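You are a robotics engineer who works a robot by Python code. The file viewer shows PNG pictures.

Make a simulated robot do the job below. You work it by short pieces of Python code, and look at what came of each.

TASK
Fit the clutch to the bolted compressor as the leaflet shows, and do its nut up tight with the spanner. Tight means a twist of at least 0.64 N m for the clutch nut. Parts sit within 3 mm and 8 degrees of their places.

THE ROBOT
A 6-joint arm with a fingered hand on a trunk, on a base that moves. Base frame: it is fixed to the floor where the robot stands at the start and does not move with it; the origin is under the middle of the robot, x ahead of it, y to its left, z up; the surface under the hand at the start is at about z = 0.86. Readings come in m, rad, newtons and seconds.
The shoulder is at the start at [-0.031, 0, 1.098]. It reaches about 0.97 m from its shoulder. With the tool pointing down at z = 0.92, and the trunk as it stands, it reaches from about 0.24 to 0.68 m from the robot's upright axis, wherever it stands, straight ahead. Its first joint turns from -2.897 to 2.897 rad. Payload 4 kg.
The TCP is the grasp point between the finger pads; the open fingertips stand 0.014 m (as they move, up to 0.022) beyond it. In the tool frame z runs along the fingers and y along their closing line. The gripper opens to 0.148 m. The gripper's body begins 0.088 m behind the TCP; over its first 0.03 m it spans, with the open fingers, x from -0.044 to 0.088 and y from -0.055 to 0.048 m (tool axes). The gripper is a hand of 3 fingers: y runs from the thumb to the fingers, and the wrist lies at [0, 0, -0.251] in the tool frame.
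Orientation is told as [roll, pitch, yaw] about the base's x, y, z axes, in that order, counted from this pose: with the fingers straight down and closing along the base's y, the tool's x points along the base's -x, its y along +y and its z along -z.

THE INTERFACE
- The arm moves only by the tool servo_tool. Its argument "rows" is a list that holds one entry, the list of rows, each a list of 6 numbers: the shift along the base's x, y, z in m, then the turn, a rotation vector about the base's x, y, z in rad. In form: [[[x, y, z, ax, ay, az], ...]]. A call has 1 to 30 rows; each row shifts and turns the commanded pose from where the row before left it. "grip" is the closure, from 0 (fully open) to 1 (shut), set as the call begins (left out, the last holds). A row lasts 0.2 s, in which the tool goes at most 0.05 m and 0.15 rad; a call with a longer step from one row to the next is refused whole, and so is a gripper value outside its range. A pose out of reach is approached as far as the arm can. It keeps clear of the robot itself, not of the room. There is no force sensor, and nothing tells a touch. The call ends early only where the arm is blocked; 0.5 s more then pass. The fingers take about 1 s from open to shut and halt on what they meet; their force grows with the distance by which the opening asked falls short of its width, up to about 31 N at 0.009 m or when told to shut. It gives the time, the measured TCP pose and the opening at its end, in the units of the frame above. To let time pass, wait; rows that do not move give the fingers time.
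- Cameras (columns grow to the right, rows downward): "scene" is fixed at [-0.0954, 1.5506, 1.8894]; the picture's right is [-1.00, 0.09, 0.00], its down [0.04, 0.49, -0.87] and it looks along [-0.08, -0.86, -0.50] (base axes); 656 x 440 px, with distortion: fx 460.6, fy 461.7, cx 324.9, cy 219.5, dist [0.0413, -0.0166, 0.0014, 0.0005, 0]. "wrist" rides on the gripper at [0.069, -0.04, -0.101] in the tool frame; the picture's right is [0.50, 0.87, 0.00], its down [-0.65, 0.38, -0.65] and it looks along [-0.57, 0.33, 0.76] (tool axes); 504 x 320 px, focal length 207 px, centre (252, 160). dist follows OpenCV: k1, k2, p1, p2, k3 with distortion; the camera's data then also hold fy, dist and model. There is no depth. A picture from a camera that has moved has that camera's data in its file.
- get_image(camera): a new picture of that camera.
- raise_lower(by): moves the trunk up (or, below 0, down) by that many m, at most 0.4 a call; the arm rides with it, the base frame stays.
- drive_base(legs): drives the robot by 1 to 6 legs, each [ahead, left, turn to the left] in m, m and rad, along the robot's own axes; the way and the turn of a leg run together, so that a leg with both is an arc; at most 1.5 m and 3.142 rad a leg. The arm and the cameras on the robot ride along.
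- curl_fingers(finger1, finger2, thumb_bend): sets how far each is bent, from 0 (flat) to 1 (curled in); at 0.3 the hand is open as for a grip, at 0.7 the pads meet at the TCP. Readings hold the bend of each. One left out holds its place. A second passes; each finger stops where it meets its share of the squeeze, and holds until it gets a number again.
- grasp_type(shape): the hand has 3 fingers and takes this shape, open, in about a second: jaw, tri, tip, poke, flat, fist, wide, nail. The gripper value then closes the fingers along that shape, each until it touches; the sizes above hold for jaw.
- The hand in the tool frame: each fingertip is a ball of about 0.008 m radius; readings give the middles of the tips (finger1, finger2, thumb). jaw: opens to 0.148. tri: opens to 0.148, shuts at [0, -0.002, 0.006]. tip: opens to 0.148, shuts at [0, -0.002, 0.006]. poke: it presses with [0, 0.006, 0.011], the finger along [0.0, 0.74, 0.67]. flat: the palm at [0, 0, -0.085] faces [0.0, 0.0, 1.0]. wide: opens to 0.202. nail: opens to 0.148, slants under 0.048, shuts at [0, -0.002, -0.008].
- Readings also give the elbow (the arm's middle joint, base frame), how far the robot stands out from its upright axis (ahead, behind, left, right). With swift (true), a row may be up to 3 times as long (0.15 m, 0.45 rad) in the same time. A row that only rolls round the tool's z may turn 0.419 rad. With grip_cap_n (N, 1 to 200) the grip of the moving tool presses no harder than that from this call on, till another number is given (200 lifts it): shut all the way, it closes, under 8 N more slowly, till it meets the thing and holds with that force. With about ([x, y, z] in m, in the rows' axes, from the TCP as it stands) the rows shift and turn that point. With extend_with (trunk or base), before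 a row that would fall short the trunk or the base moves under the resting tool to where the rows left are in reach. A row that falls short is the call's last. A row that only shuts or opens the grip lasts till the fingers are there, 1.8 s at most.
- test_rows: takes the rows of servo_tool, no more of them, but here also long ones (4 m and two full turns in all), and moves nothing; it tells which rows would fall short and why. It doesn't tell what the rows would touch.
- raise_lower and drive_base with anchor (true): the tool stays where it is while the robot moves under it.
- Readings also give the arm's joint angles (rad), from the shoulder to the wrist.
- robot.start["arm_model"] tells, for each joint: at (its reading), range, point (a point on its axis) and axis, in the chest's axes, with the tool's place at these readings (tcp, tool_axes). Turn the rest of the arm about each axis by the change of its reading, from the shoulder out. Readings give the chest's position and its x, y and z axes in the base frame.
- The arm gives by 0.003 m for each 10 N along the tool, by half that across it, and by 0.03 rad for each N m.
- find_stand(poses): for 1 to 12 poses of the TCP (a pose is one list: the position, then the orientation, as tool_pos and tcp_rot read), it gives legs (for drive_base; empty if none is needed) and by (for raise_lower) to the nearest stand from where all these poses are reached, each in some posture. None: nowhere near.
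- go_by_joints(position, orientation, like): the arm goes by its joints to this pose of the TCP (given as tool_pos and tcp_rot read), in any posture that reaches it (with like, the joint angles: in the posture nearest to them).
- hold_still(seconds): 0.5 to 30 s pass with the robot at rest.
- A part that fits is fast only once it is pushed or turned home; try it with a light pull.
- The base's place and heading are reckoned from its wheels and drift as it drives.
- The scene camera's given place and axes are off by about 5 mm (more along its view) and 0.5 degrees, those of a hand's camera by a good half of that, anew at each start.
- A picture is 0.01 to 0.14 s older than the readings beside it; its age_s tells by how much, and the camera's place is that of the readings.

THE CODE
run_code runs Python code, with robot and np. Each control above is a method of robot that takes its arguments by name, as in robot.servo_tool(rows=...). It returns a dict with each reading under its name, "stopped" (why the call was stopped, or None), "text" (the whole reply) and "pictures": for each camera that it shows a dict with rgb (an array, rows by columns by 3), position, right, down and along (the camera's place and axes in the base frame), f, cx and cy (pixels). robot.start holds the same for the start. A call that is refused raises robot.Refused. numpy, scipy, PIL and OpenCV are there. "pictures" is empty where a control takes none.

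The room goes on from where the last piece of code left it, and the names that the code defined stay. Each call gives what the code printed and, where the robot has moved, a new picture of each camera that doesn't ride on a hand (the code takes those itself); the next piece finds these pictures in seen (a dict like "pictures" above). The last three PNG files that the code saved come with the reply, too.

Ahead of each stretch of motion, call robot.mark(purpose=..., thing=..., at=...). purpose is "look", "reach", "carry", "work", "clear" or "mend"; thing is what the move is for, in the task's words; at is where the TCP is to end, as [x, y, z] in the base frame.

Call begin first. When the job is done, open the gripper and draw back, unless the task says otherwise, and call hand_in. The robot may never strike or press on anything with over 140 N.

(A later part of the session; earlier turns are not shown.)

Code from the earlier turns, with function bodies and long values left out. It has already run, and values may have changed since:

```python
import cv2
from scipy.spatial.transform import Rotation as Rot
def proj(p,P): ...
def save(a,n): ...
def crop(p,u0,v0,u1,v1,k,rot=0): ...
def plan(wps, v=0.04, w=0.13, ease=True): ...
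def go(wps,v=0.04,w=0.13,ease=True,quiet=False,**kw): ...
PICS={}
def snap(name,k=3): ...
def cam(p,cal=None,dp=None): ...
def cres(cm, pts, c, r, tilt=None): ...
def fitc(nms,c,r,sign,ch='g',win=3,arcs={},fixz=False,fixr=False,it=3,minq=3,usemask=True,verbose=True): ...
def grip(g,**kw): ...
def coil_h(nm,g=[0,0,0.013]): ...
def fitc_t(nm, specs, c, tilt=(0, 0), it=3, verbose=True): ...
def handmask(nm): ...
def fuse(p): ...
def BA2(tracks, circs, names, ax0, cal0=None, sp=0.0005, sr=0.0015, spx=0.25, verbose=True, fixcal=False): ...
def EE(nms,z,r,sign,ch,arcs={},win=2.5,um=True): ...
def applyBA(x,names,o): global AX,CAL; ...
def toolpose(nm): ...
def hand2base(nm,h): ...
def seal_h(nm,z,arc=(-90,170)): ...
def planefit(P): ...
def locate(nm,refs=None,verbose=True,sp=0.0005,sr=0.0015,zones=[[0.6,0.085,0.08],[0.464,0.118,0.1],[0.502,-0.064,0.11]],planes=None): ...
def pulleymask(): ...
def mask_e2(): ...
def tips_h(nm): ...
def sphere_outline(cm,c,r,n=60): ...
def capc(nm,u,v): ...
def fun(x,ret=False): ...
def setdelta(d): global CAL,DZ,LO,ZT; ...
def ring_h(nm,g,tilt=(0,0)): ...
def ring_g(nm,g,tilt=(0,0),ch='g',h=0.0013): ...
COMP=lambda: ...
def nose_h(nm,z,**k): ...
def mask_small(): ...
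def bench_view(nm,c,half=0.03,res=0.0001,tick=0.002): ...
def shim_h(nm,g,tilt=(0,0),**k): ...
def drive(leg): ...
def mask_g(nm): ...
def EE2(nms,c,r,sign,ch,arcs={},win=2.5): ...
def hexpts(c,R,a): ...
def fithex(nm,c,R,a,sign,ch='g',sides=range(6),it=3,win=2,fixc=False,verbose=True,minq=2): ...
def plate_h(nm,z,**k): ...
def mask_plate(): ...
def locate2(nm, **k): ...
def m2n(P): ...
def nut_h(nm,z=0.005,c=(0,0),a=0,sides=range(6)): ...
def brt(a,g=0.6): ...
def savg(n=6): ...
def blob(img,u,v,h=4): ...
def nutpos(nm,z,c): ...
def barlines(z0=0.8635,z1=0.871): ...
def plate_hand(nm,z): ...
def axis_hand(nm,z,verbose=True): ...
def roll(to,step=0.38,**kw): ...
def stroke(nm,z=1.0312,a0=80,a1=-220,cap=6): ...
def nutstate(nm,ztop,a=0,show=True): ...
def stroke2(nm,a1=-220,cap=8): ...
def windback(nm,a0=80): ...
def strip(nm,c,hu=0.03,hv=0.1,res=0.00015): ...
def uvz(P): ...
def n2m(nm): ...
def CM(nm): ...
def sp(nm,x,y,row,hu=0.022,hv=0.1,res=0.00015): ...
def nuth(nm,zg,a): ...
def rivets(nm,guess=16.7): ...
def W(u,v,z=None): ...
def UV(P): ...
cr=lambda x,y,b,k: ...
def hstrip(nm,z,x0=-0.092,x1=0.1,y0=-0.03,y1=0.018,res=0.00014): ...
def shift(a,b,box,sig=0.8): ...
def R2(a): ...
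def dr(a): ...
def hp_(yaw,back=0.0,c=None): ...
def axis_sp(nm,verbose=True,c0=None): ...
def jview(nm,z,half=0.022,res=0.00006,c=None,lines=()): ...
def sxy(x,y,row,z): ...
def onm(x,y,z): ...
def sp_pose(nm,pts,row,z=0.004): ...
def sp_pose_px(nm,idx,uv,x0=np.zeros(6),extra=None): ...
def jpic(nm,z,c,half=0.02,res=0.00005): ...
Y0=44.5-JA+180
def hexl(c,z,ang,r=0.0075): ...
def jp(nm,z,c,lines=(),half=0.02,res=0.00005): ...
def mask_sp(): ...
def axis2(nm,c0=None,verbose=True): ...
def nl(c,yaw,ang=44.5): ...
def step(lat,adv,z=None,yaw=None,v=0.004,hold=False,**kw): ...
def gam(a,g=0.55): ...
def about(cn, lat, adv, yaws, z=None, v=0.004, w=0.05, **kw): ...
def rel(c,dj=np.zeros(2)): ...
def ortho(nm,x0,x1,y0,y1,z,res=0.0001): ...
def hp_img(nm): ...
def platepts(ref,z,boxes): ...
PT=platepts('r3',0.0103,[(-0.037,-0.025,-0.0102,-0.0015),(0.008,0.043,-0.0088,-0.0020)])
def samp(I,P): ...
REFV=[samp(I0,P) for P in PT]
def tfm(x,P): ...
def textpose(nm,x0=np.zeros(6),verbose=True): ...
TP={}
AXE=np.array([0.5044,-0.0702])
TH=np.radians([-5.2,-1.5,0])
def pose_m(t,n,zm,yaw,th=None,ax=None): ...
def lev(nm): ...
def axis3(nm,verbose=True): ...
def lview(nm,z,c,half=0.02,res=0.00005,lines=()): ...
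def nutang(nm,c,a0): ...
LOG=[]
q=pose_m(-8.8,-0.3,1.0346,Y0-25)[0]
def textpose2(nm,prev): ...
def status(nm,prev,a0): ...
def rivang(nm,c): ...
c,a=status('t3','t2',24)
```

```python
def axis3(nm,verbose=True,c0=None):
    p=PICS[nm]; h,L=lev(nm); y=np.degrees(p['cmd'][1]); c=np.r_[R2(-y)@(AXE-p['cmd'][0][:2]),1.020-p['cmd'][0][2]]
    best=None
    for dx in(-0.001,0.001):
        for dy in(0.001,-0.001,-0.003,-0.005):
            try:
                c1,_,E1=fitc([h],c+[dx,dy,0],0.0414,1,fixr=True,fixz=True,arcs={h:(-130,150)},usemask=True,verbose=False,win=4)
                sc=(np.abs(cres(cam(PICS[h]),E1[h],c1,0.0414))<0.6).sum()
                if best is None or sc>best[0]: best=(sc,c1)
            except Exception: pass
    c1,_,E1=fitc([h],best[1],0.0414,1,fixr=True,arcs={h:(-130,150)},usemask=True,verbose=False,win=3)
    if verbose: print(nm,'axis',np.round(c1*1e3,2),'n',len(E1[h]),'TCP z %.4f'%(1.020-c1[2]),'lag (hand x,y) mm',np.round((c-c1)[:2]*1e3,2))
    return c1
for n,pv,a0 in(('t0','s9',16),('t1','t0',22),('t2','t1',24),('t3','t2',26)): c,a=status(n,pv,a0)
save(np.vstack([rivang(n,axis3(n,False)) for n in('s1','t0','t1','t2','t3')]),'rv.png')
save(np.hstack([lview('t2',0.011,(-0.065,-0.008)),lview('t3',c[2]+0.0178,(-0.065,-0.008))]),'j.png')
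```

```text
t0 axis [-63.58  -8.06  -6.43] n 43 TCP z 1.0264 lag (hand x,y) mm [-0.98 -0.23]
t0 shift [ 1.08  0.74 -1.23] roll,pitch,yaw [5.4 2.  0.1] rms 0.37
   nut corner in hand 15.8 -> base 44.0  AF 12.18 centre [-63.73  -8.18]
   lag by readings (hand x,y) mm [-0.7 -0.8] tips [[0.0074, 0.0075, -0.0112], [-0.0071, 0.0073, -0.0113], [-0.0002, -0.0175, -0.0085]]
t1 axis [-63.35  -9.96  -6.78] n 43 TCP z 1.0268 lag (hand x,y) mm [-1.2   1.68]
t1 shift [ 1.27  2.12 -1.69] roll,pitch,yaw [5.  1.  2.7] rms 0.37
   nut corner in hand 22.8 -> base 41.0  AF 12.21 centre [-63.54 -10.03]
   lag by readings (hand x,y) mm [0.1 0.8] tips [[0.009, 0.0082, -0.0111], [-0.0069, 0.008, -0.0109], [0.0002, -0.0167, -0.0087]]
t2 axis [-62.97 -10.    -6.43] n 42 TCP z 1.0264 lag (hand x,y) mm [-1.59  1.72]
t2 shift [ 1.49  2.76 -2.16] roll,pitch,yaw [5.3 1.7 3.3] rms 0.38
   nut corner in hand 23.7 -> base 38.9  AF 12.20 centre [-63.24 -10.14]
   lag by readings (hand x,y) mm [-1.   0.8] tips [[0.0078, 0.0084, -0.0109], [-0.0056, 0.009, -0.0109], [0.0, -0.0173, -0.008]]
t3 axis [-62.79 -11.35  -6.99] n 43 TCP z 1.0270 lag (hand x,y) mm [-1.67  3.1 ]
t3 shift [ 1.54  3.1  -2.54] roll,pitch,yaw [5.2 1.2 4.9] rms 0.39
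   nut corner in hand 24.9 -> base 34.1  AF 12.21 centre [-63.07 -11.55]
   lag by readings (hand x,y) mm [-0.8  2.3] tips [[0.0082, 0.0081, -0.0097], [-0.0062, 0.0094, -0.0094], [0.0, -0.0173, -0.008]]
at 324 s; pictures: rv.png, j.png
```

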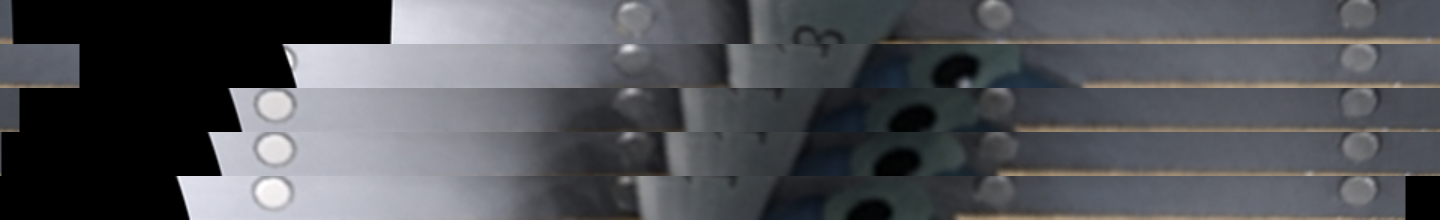

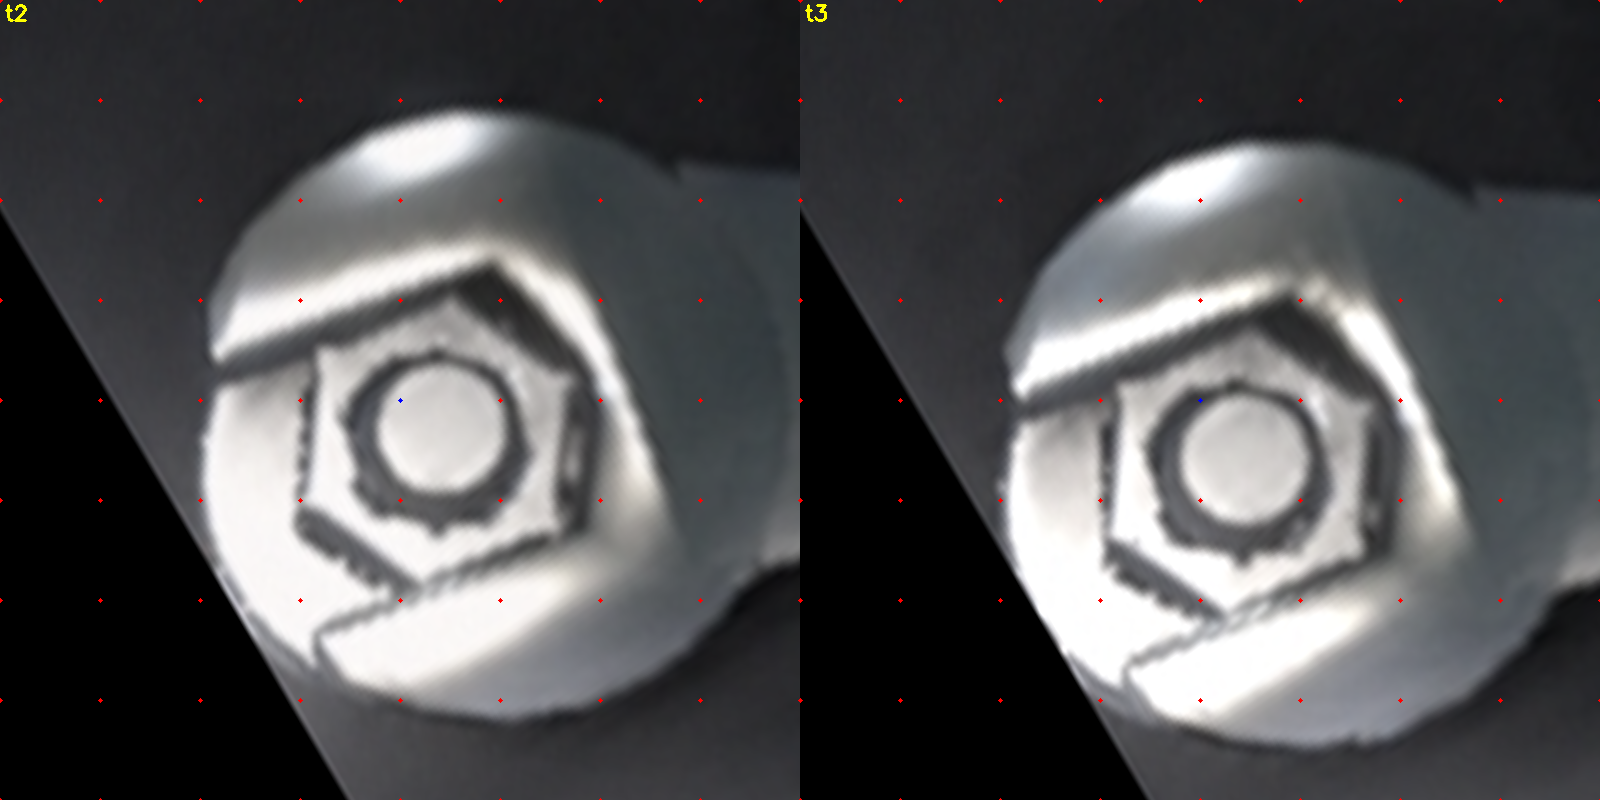

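```python
r=go([pose_m(-8.9,-0.3,1.0335,Y0-d) for d in(21,23)],v=0.003,w=0.025)
p=snap('t4',3); c,a=status('t4','t3',25.5)
save(np.hstack([lview('t3',0.0108,(-0.065,-0.008)),lview('t4',c[2]+0.0178,(-0.065,-0.008))]),'j.png')
```

```text
t 325.6 pos [ 0.5653 -0.0534  1.0265] err mm [-2.5  2.7  0.9] yaw 5.2 rot err [-0.004  0.003 -0.   ] w 0.013 bend [0.74, 0.74, 0.59] stop None
t4 axis [-62.31 -12.01  -6.03] n 43 TCP z 1.0260 lag (hand x,y) mm [-2.15  3.76]
t4 shift [ 1.93  3.85 -2.88] roll,pitch,yaw [6.1 2.2 6.2] rms 0.40
   nut corner in hand 26.4 -> base 31.6  AF 12.20 centre [-62.54 -12.31]
   lag by readings (hand x,y) mm [-2.3  3. ] tips [[0.0083, 0.0094, -0.0098], [-0.0065, 0.0099, -0.0098], [0.0003, -0.016, -0.0078]]
at 326 s; pictures: scene, t4.png, j.png
```

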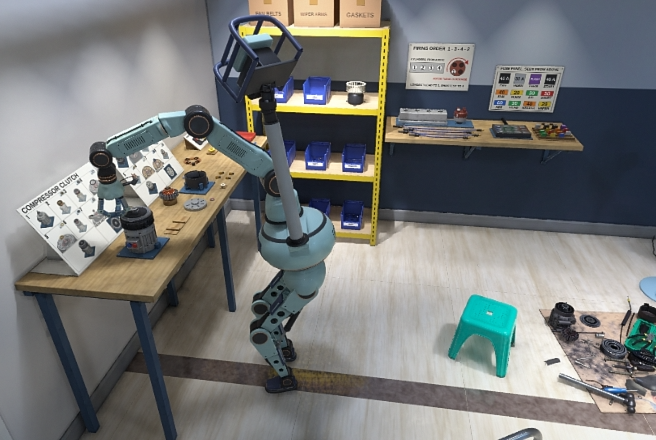

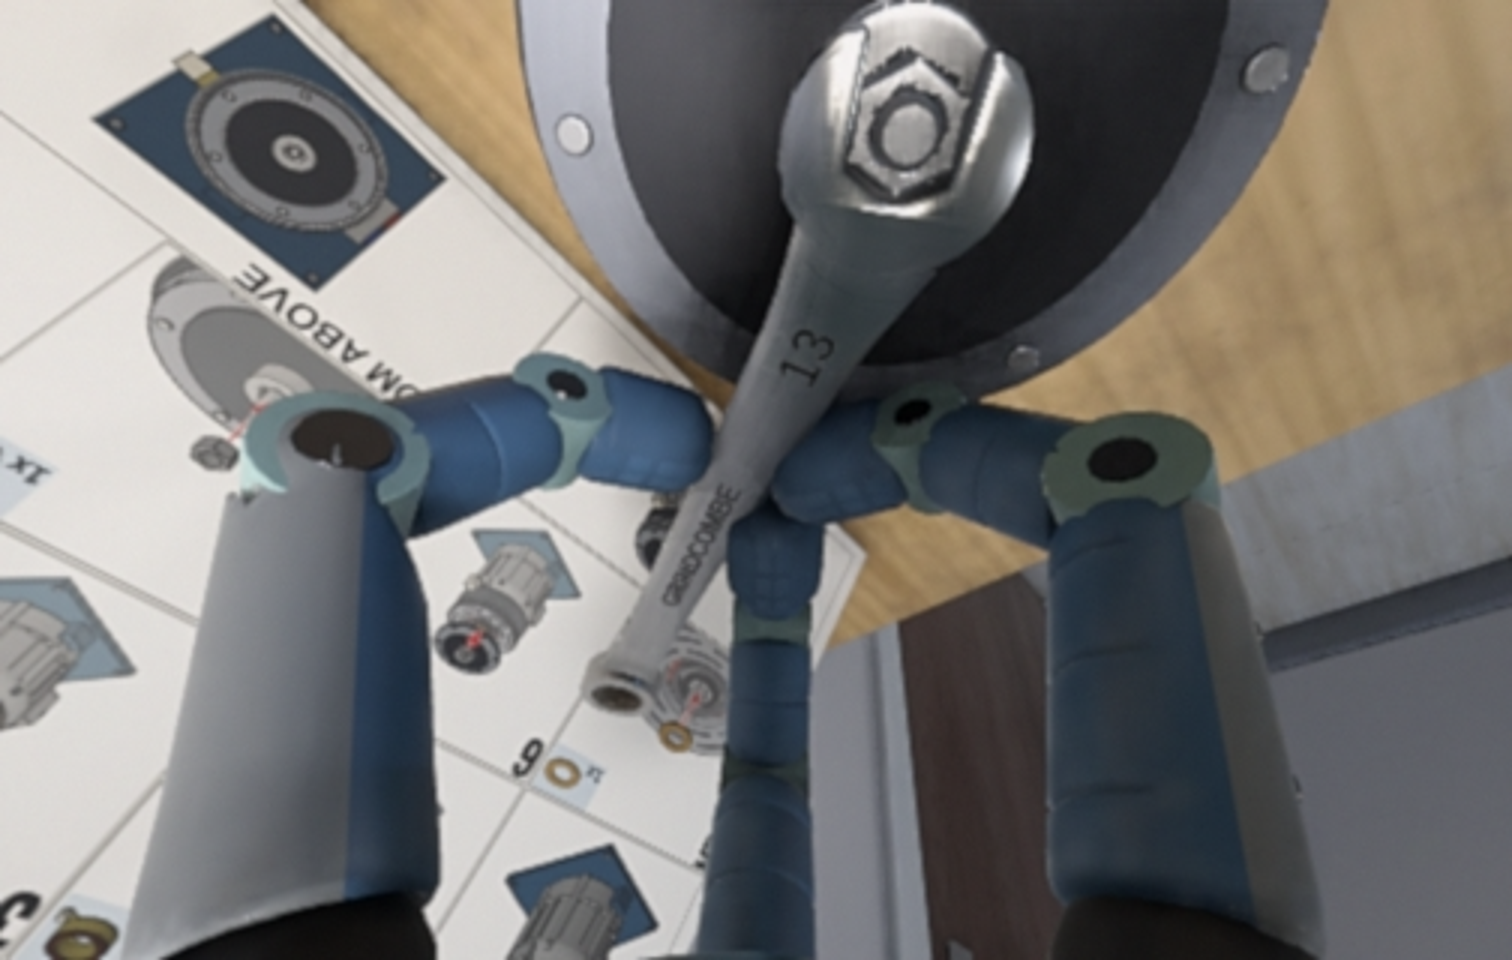

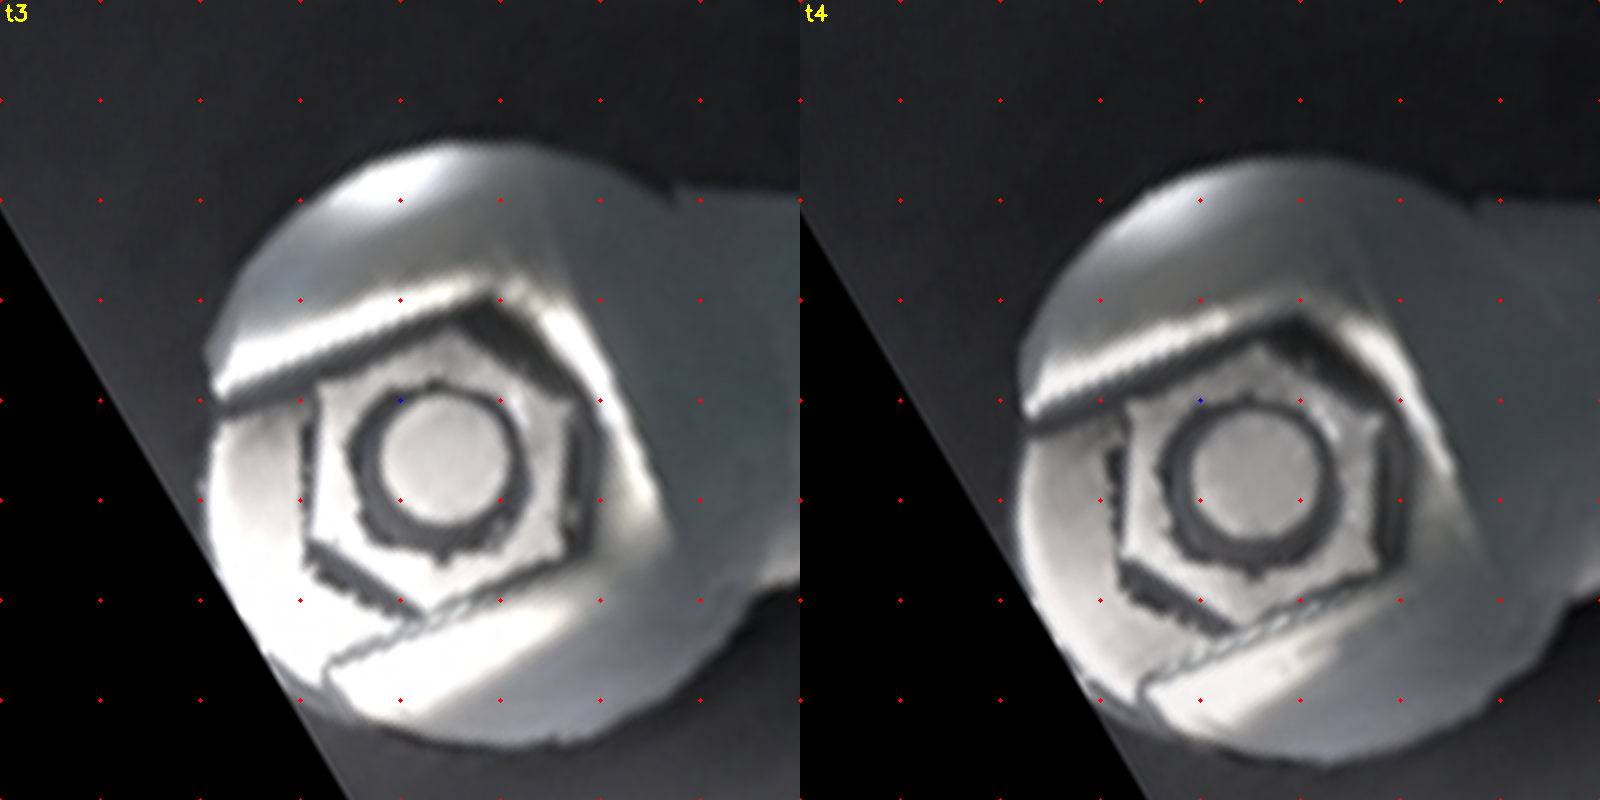

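```python
q=pose_m(-8.6,-0.3,1.0338,14.2)[0]
robot.mark(purpose='clear',thing='spanner off the clutch nut',at=[float(v) for v in pose_m(9,-0.3,1.036,14.2)[0]])
r=go([pose_m(-8.8,-0.3,1.0335,8),pose_m(-8.6,-0.3,1.0336,11),pose_m(-8.3,-0.3,1.0338,14.2)],v=0.003,w=0.04)
p=snap('t5',3); TP['tmp']=(TP['t0']+TP['t4'])/2; TP['tmp'][[0,1,5]]=[0.0012,0.0015,0.02]; c,a=status('t5','tmp',18)
save(np.hstack([lview('t0',0.0114,(-0.065,-0.008)),lview('t5',c[2]+0.0178,(-0.065,-0.008))]),'j.png')
```

```text
t 327.2 pos [ 0.5656 -0.0487  1.0267] err mm [ 0.2 -2.6  0.8] yaw 14.2 rot err [-0.003  0.003 -0.001] w 0.0127 bend [0.73, 0.73, 0.58] stop None
t5 axis [-63.78  -7.55  -5.41] n 43 TCP z 1.0254 lag (hand x,y) mm [-1.26 -0.88]
t5 shift [ 2.67  0.94 -3.24] roll,pitch,yaw [ 5.5  0.6 -1.5] rms 0.93
   nut corner in hand 17.7 -> base 31.9  AF 12.14 centre [-63.99  -7.84]
   lag by readings (hand x,y) mm [-0.4 -2.6] tips [[0.0089, 0.008, -0.0093], [-0.0088, 0.0079, -0.0091], [-0.0002, -0.0176, -0.0067]]
at 327 s; pictures: scene, t5.png, j.png
```

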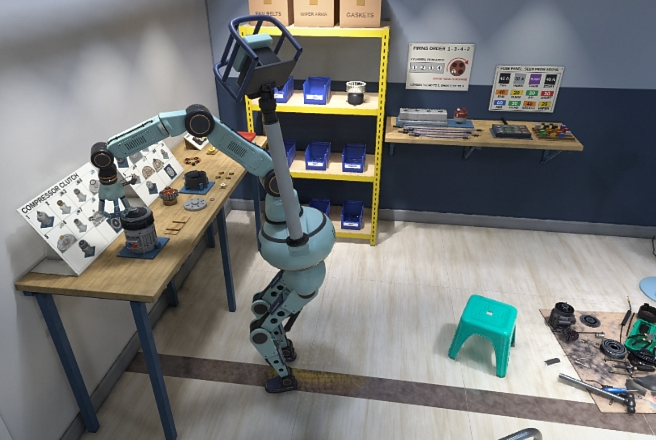

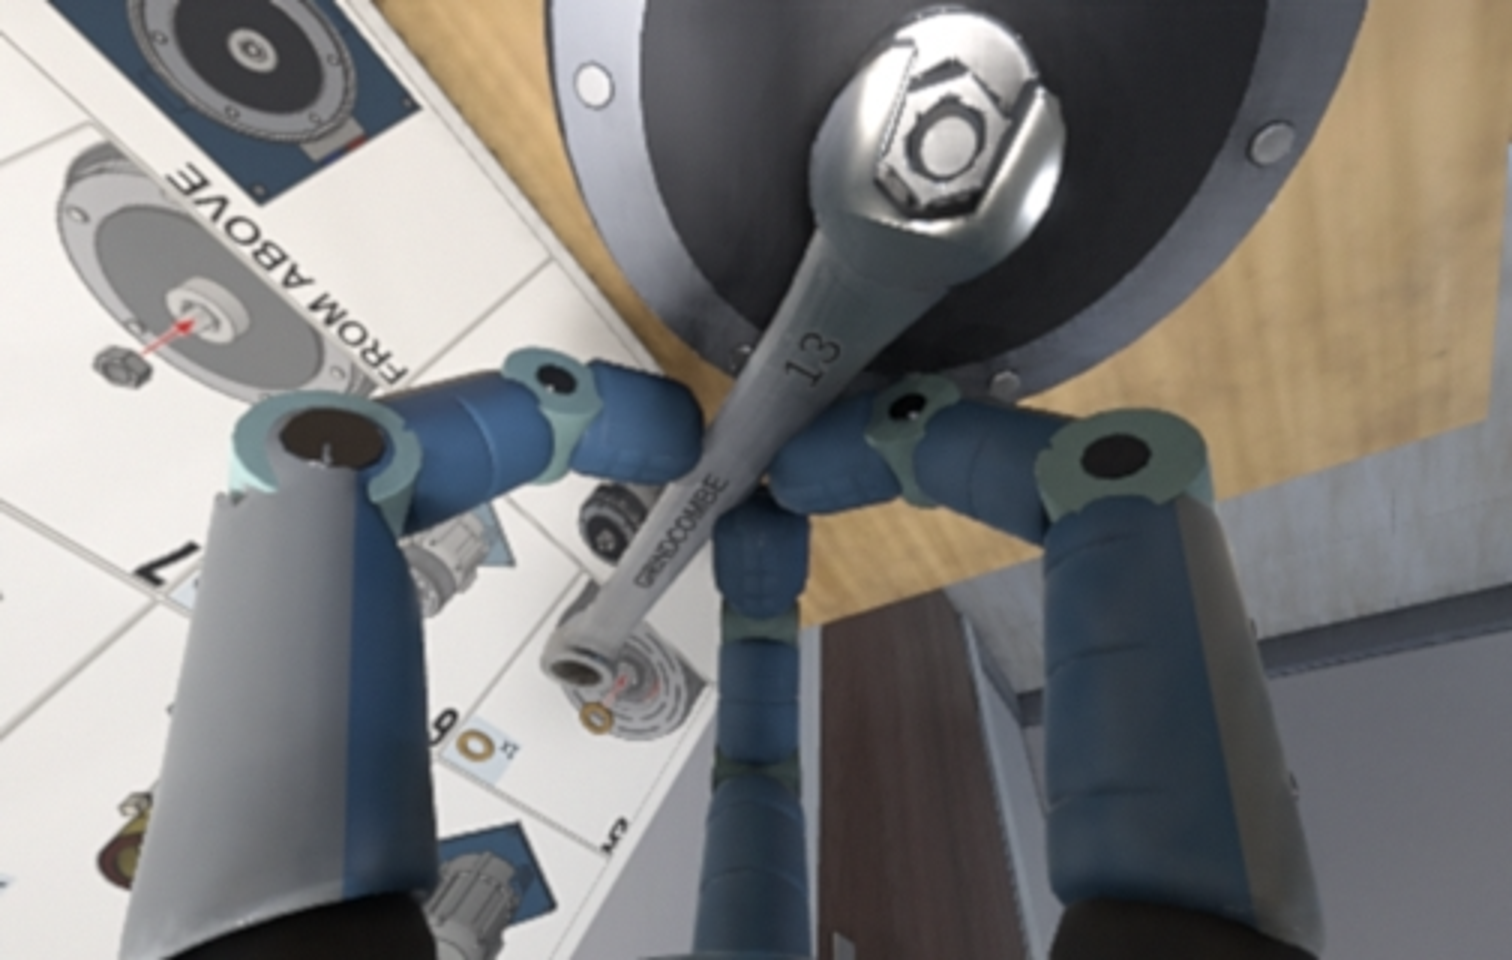

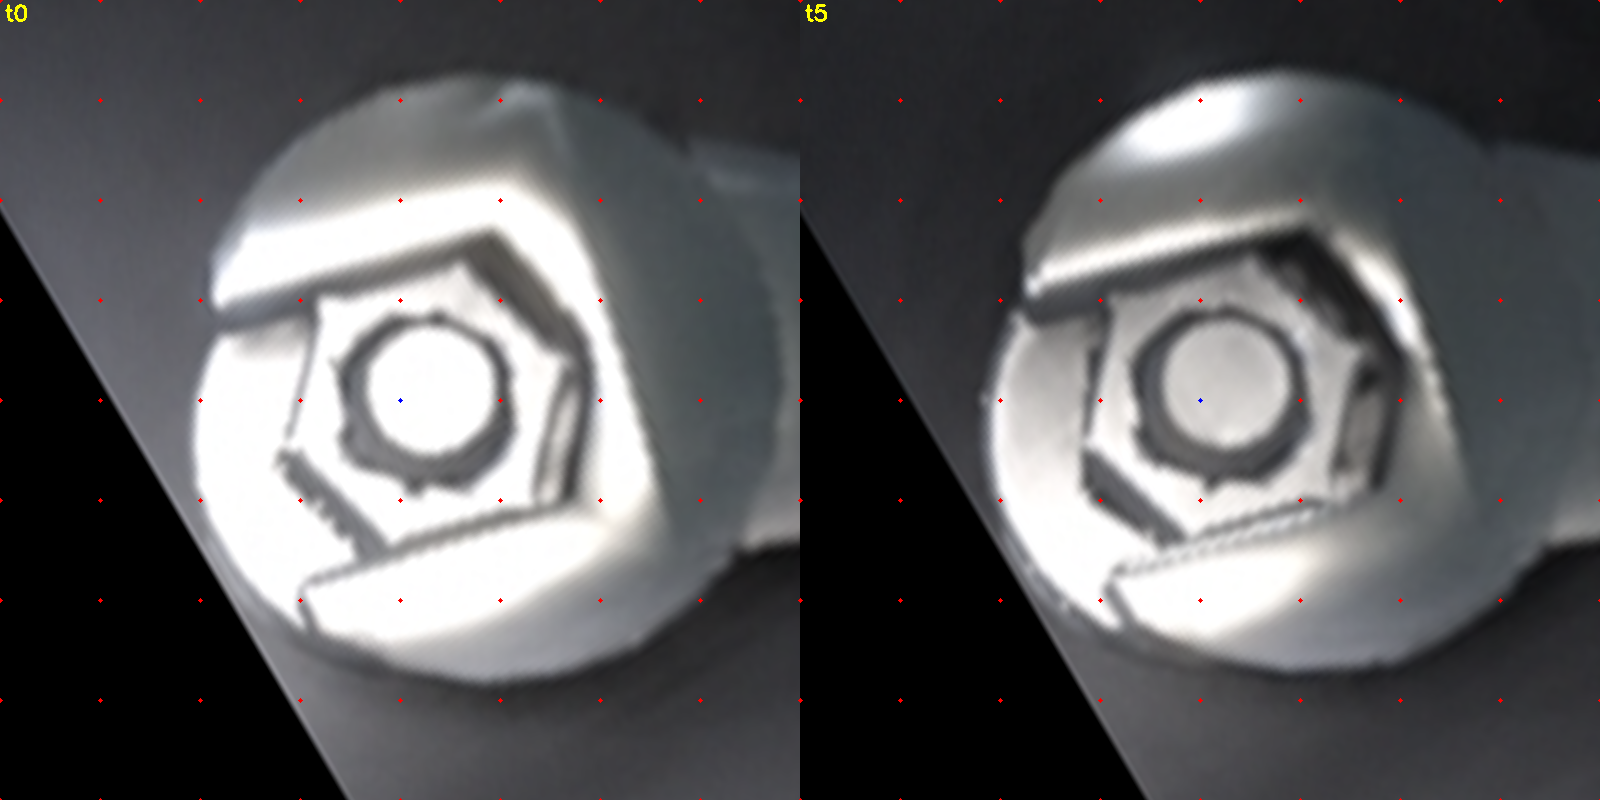

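```python
def textpose3(nm,x0):
    I=hp_img(nm); nz=lambda v:(v-v.mean())/v.std()
    cost=lambda x:sum(((nz(samp(I,tfm(x,P[::3])))-nz(v[::3]))**2).sum() for P,v in zip(PT,REFV))
    cand=[x0+np.array([0,dy,dz,0,np.radians(dp),np.radians(dyaw)]) for dy in np.arange(-0.0015,0.0016,0.00075) for dz in np.arange(-0.004,0.0021,0.001) for dp in np.arange(-2,4.1,1) for dyaw in np.arange(-3,3.1,1)]
    TP[nm]=textpose(nm,min(cand,key=cost)); return TP[nm]
x=textpose3('t5',TP['t0']+[0.0006,0,0,0,0,0])
save(np.vstack([hstrip(n,0.0095) for n in('t0','t4','t5')]),'hs.png')
save(np.hstack([crop(PICS[n],190,110,310,200,6) for n in('t0','t5')]),'j.png')
```

```text
t5 shift [ 1.87  1.07 -3.98] roll,pitch,yaw [ 3.1  4.2 -0.3] rms 0.38
at 327 s; pictures: hs.png, j.png
```

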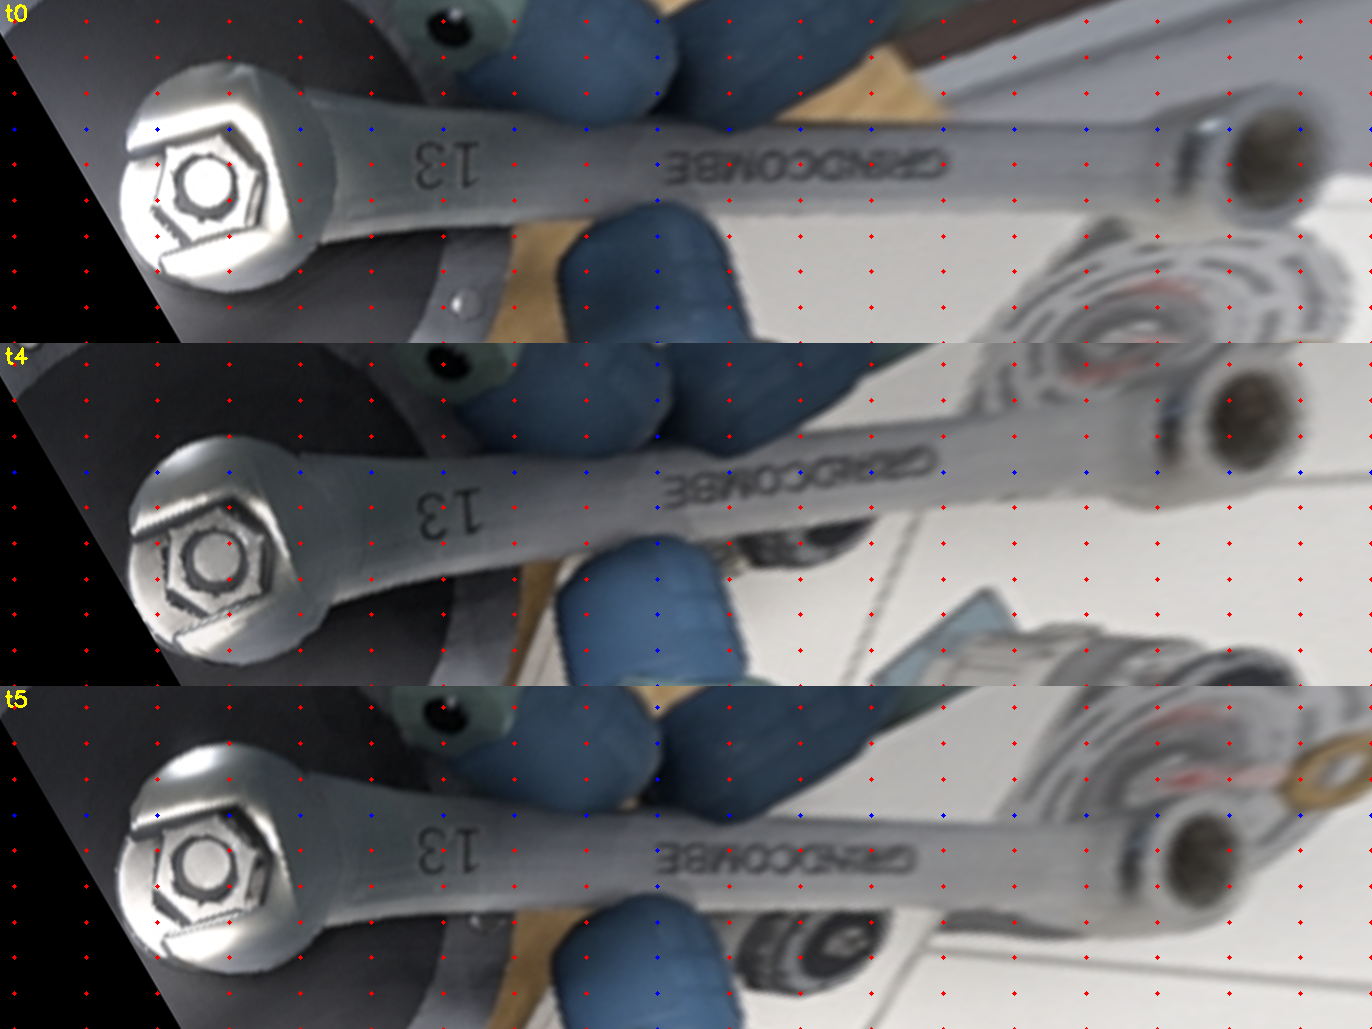

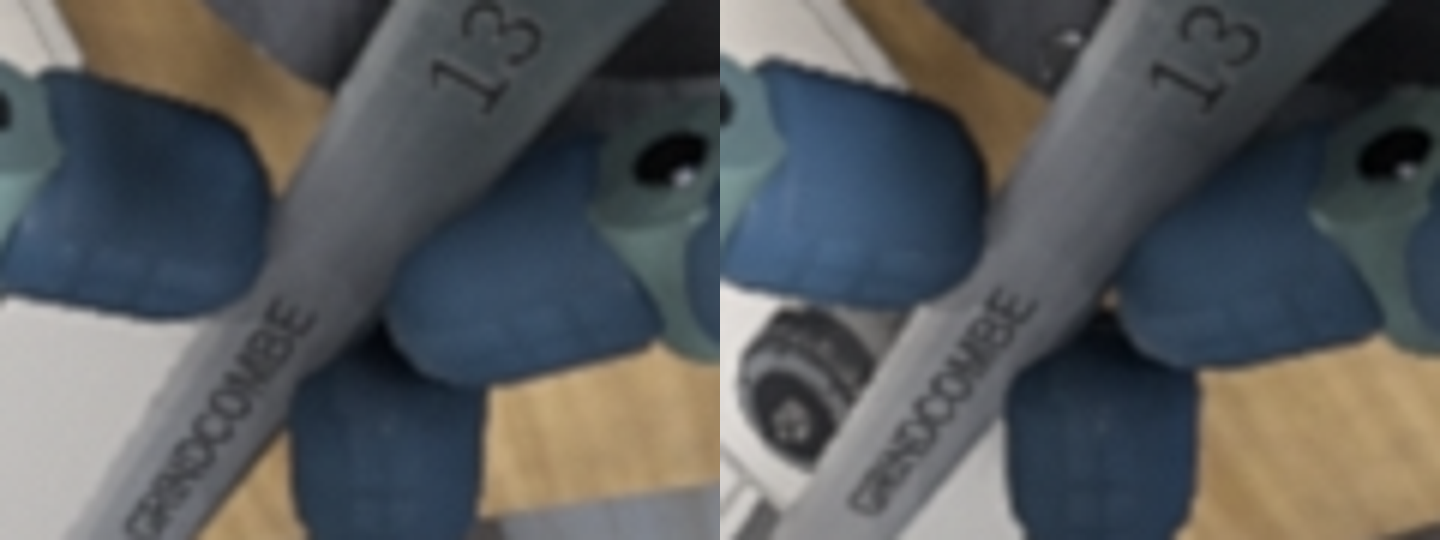

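```python
r=grip(0.96,grip_cap_n=7)
p=snap('t6',0); x=textpose3('t6',TP['t5']); c=axis3('t6')
save(np.vstack([hstrip(n,0.0075) for n in('t5','t6')]),'hs.png')
save(np.hstack([crop(PICS[n],190,110,310,200,6) for n in('t5','t6')]),'j.png')
```

```text
t 327.9 pos [ 0.5656 -0.0486  1.0267] err mm [ 0.2 -2.5  0.8] yaw 14.2 rot err [-0.003  0.003 -0.001] w 0.0119 bend [0.74, 0.74, 0.58] stop None
[[0.0068, 0.0068, -0.0099], [-0.0068, 0.0074, -0.0096], [-0.0002, -0.0176, -0.0067]]
t6 shift [ 2.25  1.25 -3.93] roll,pitch,yaw [ 6.5  4.5 -0.5] rms 0.38
t6 axis [-63.7   -7.68  -5.49] n 43 TCP z 1.0255 lag (hand x,y) mm [-1.33 -0.75]
at 328 s; pictures: scene, hs.png, j.png
```

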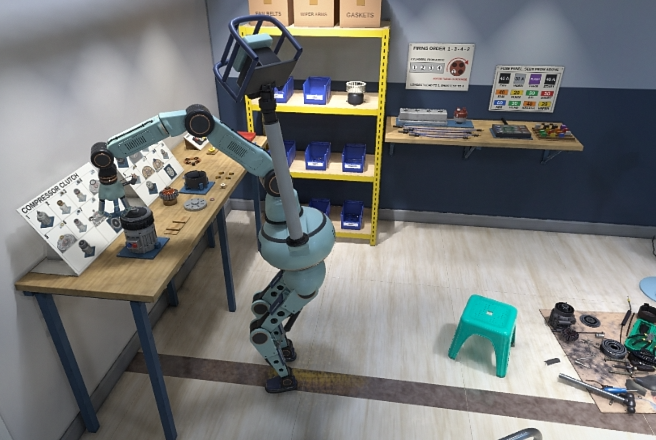

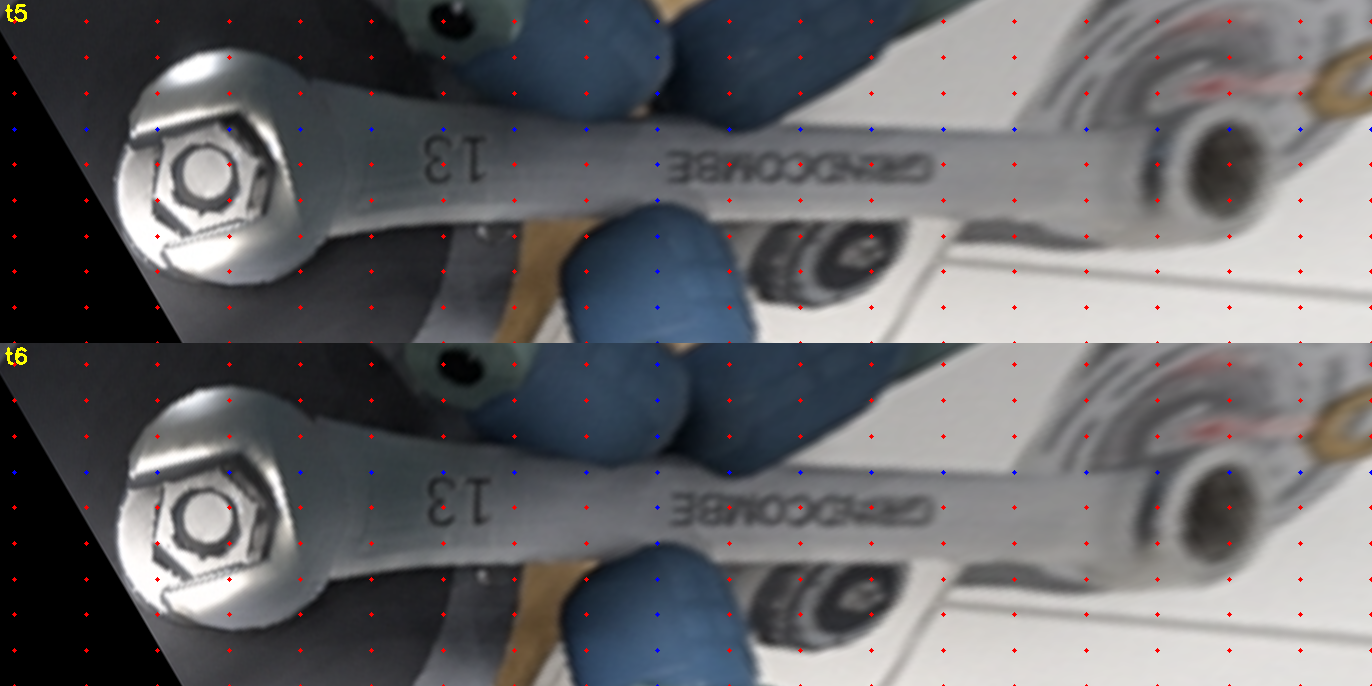

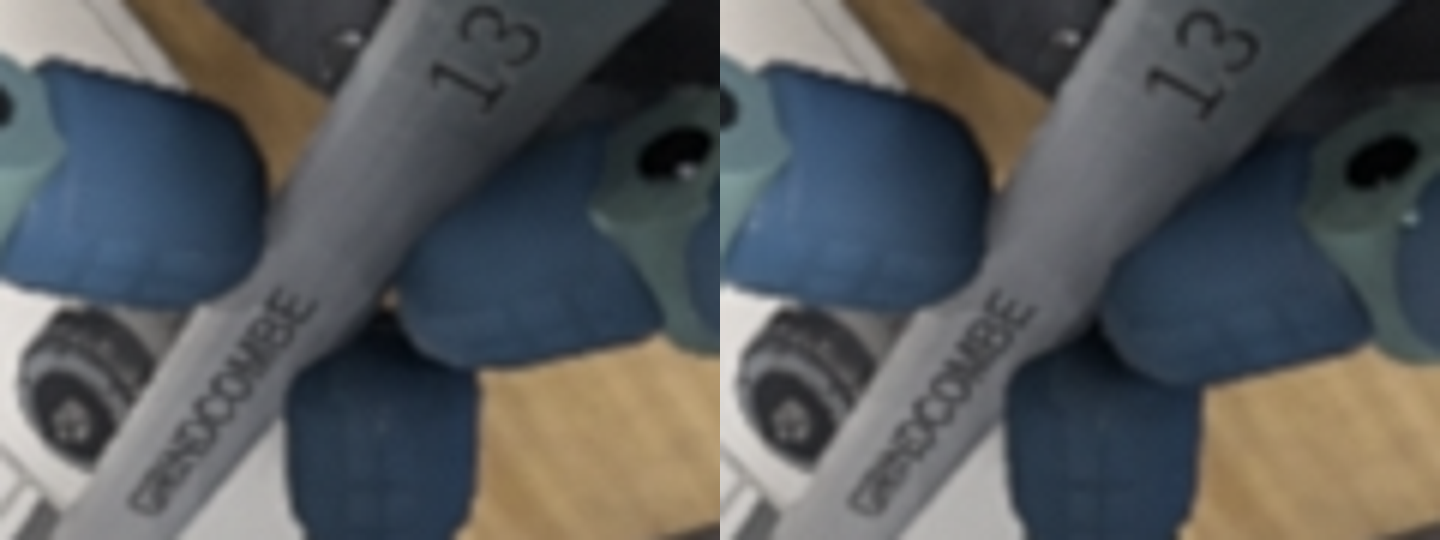

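```python
qc=W(0.045,0.005,1.050); tl=lambda yaw,th=TH: Rot.from_euler('z',yaw,degrees=True).apply(th)
robot.mark(purpose='clear',thing='spanner off the clutch nut',at=[float(v) for v in qc])
r=go([pose_m(-5,-0.6,1.0345,14.7),pose_m(5,-0.6,1.0350,14.7),pose_m(7,-0.6,1.037,14.7),pose_m(6,-0.6,1.052,15.5),(qc,20,tl(20))],v=0.006,w=0.05); print(r['fingertips'])
p=snap('u0',3); x=textpose3('u0',TP['t6'])
save(np.vstack([hstrip(n,0.0075) for n in('t6','u0')]),'hs.png')
```

```text
t 331.1 pos [ 0.5495 -0.0779  1.0501] err mm [-0.9 -1.   0.1] yaw 20.0 rot err [ 0.001 -0.001 -0.004] w 0.0116 bend [0.74, 0.74, 0.58] stop None
[[0.0068, 0.0068, -0.0099], [-0.0068, 0.0074, -0.0096], [-0.0002, -0.0176, -0.0067]]
u0 shift [ 2.31  1.37 -4.15] roll,pitch,yaw [7.8 6.7 0.1] rms 0.42
at 331 s; pictures: scene, u0.png, hs.png
```

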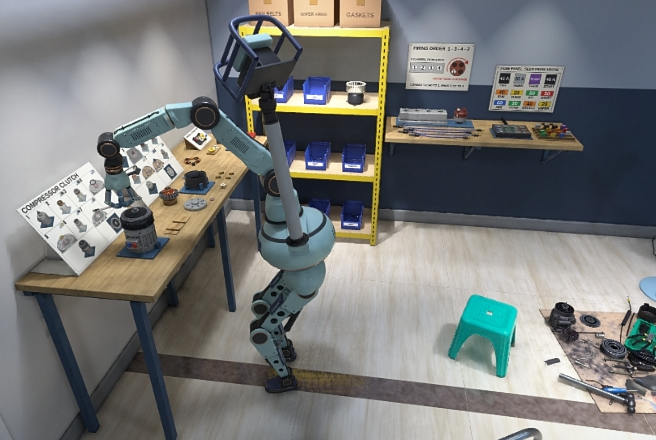

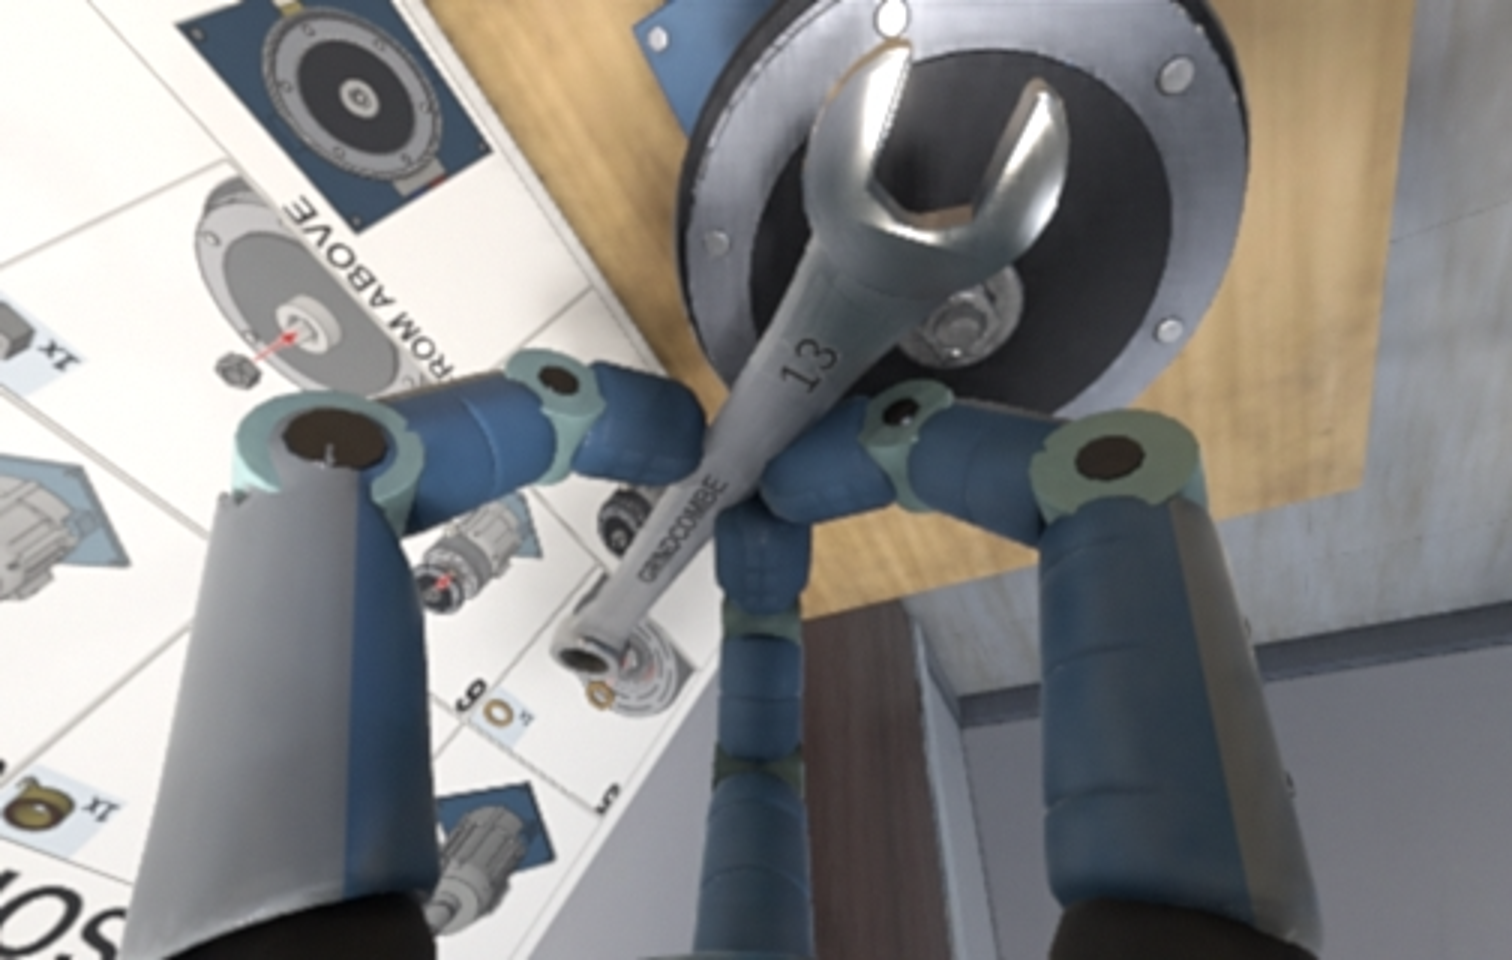

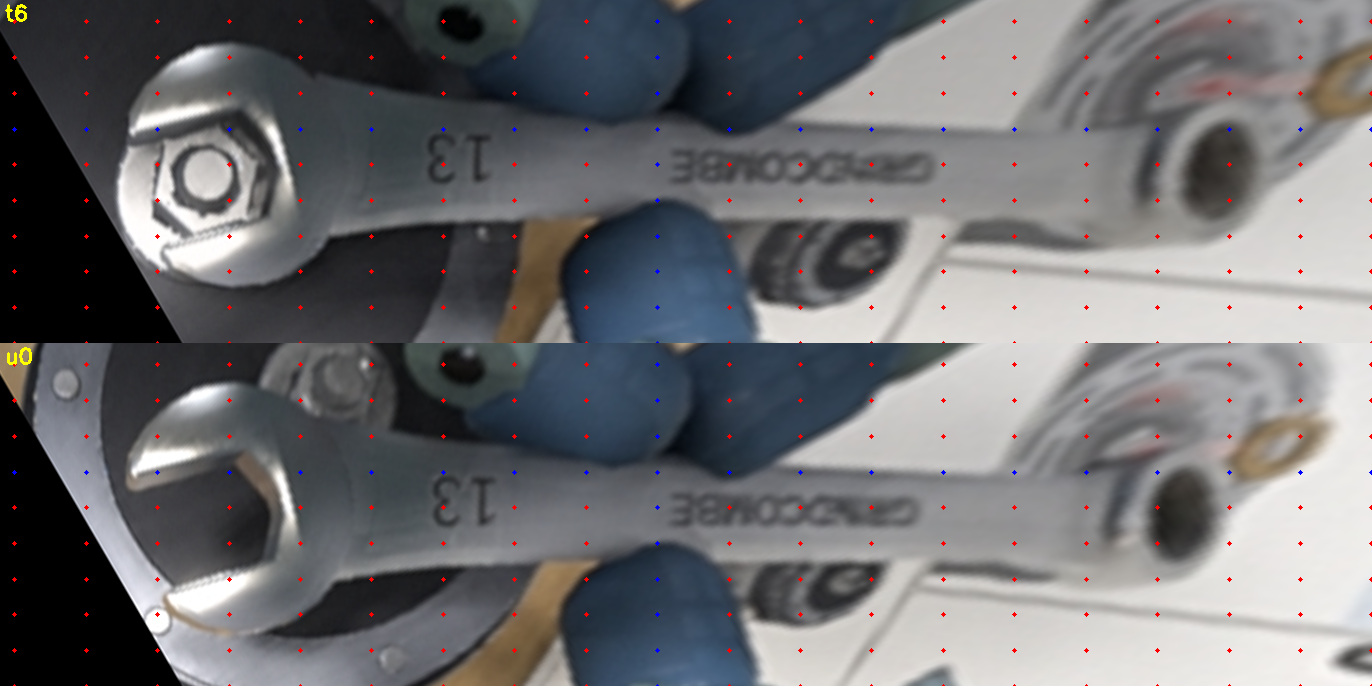

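```python
Z=np.zeros(3); PF=W(0.0915,-0.102,0.860)
wp=[(W(0.074,-0.085,1.05),44,tl(44,TH*0.5)),(W(0.085,-0.132,1.0),59,Z),(W(0.089,-0.122,0.93),63.5,Z),(W(0.0915,-0.104,0.897),64.2,Z),(np.r_[PF[:2],0.884],64.2,Z)]
rows,Q=plan(wp,0.03,0.11,True); t=robot.test_rows(rows=[rows]); print(len(rows),t['text'][:600])
```

```text
12 every row is in reach
fingertips at the last pose, as now bent (base frame): [[0.561, -0.196, 0.894], [0.567, -0.183, 0.894], [0.587, -0.2, 0.891]]
at 331 s; pictures: scene
```

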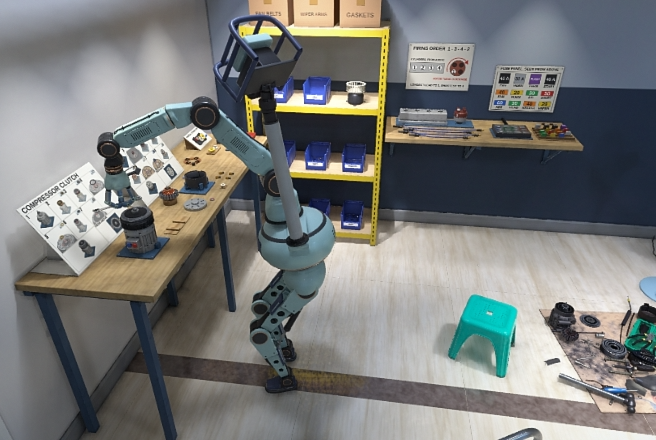

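```python
robot.mark(purpose='carry',thing='spanner',at=[float(v) for v in PF])
r=go(wp,v=0.025,w=0.1); print(r['fingertips'])
p=snap('u1',3); x=textpose3('u1',TP['u0'])
print(UV(np.array(r['tool_pos'])))
```

```text
t 334.3 pos [ 0.5702 -0.1924  0.8838] err mm [-1.1 -0.8 -0.2] yaw 64.2 rot err [-0.004  0.001 -0.   ] w 0.0116 bend [0.74, 0.74, 0.58] stop None
[[0.0068, 0.0068, -0.0099], [-0.0068, 0.0074, -0.0096], [-0.0002, -0.0176, -0.0067]]
u1 shift [ 2.39  1.44 -4.32] roll,pitch,yaw [9.5 7.9 0. ] rms 0.51
[ 0.0906 -0.103   0.8838]
at 334 s; pictures: scene, u1.png
```

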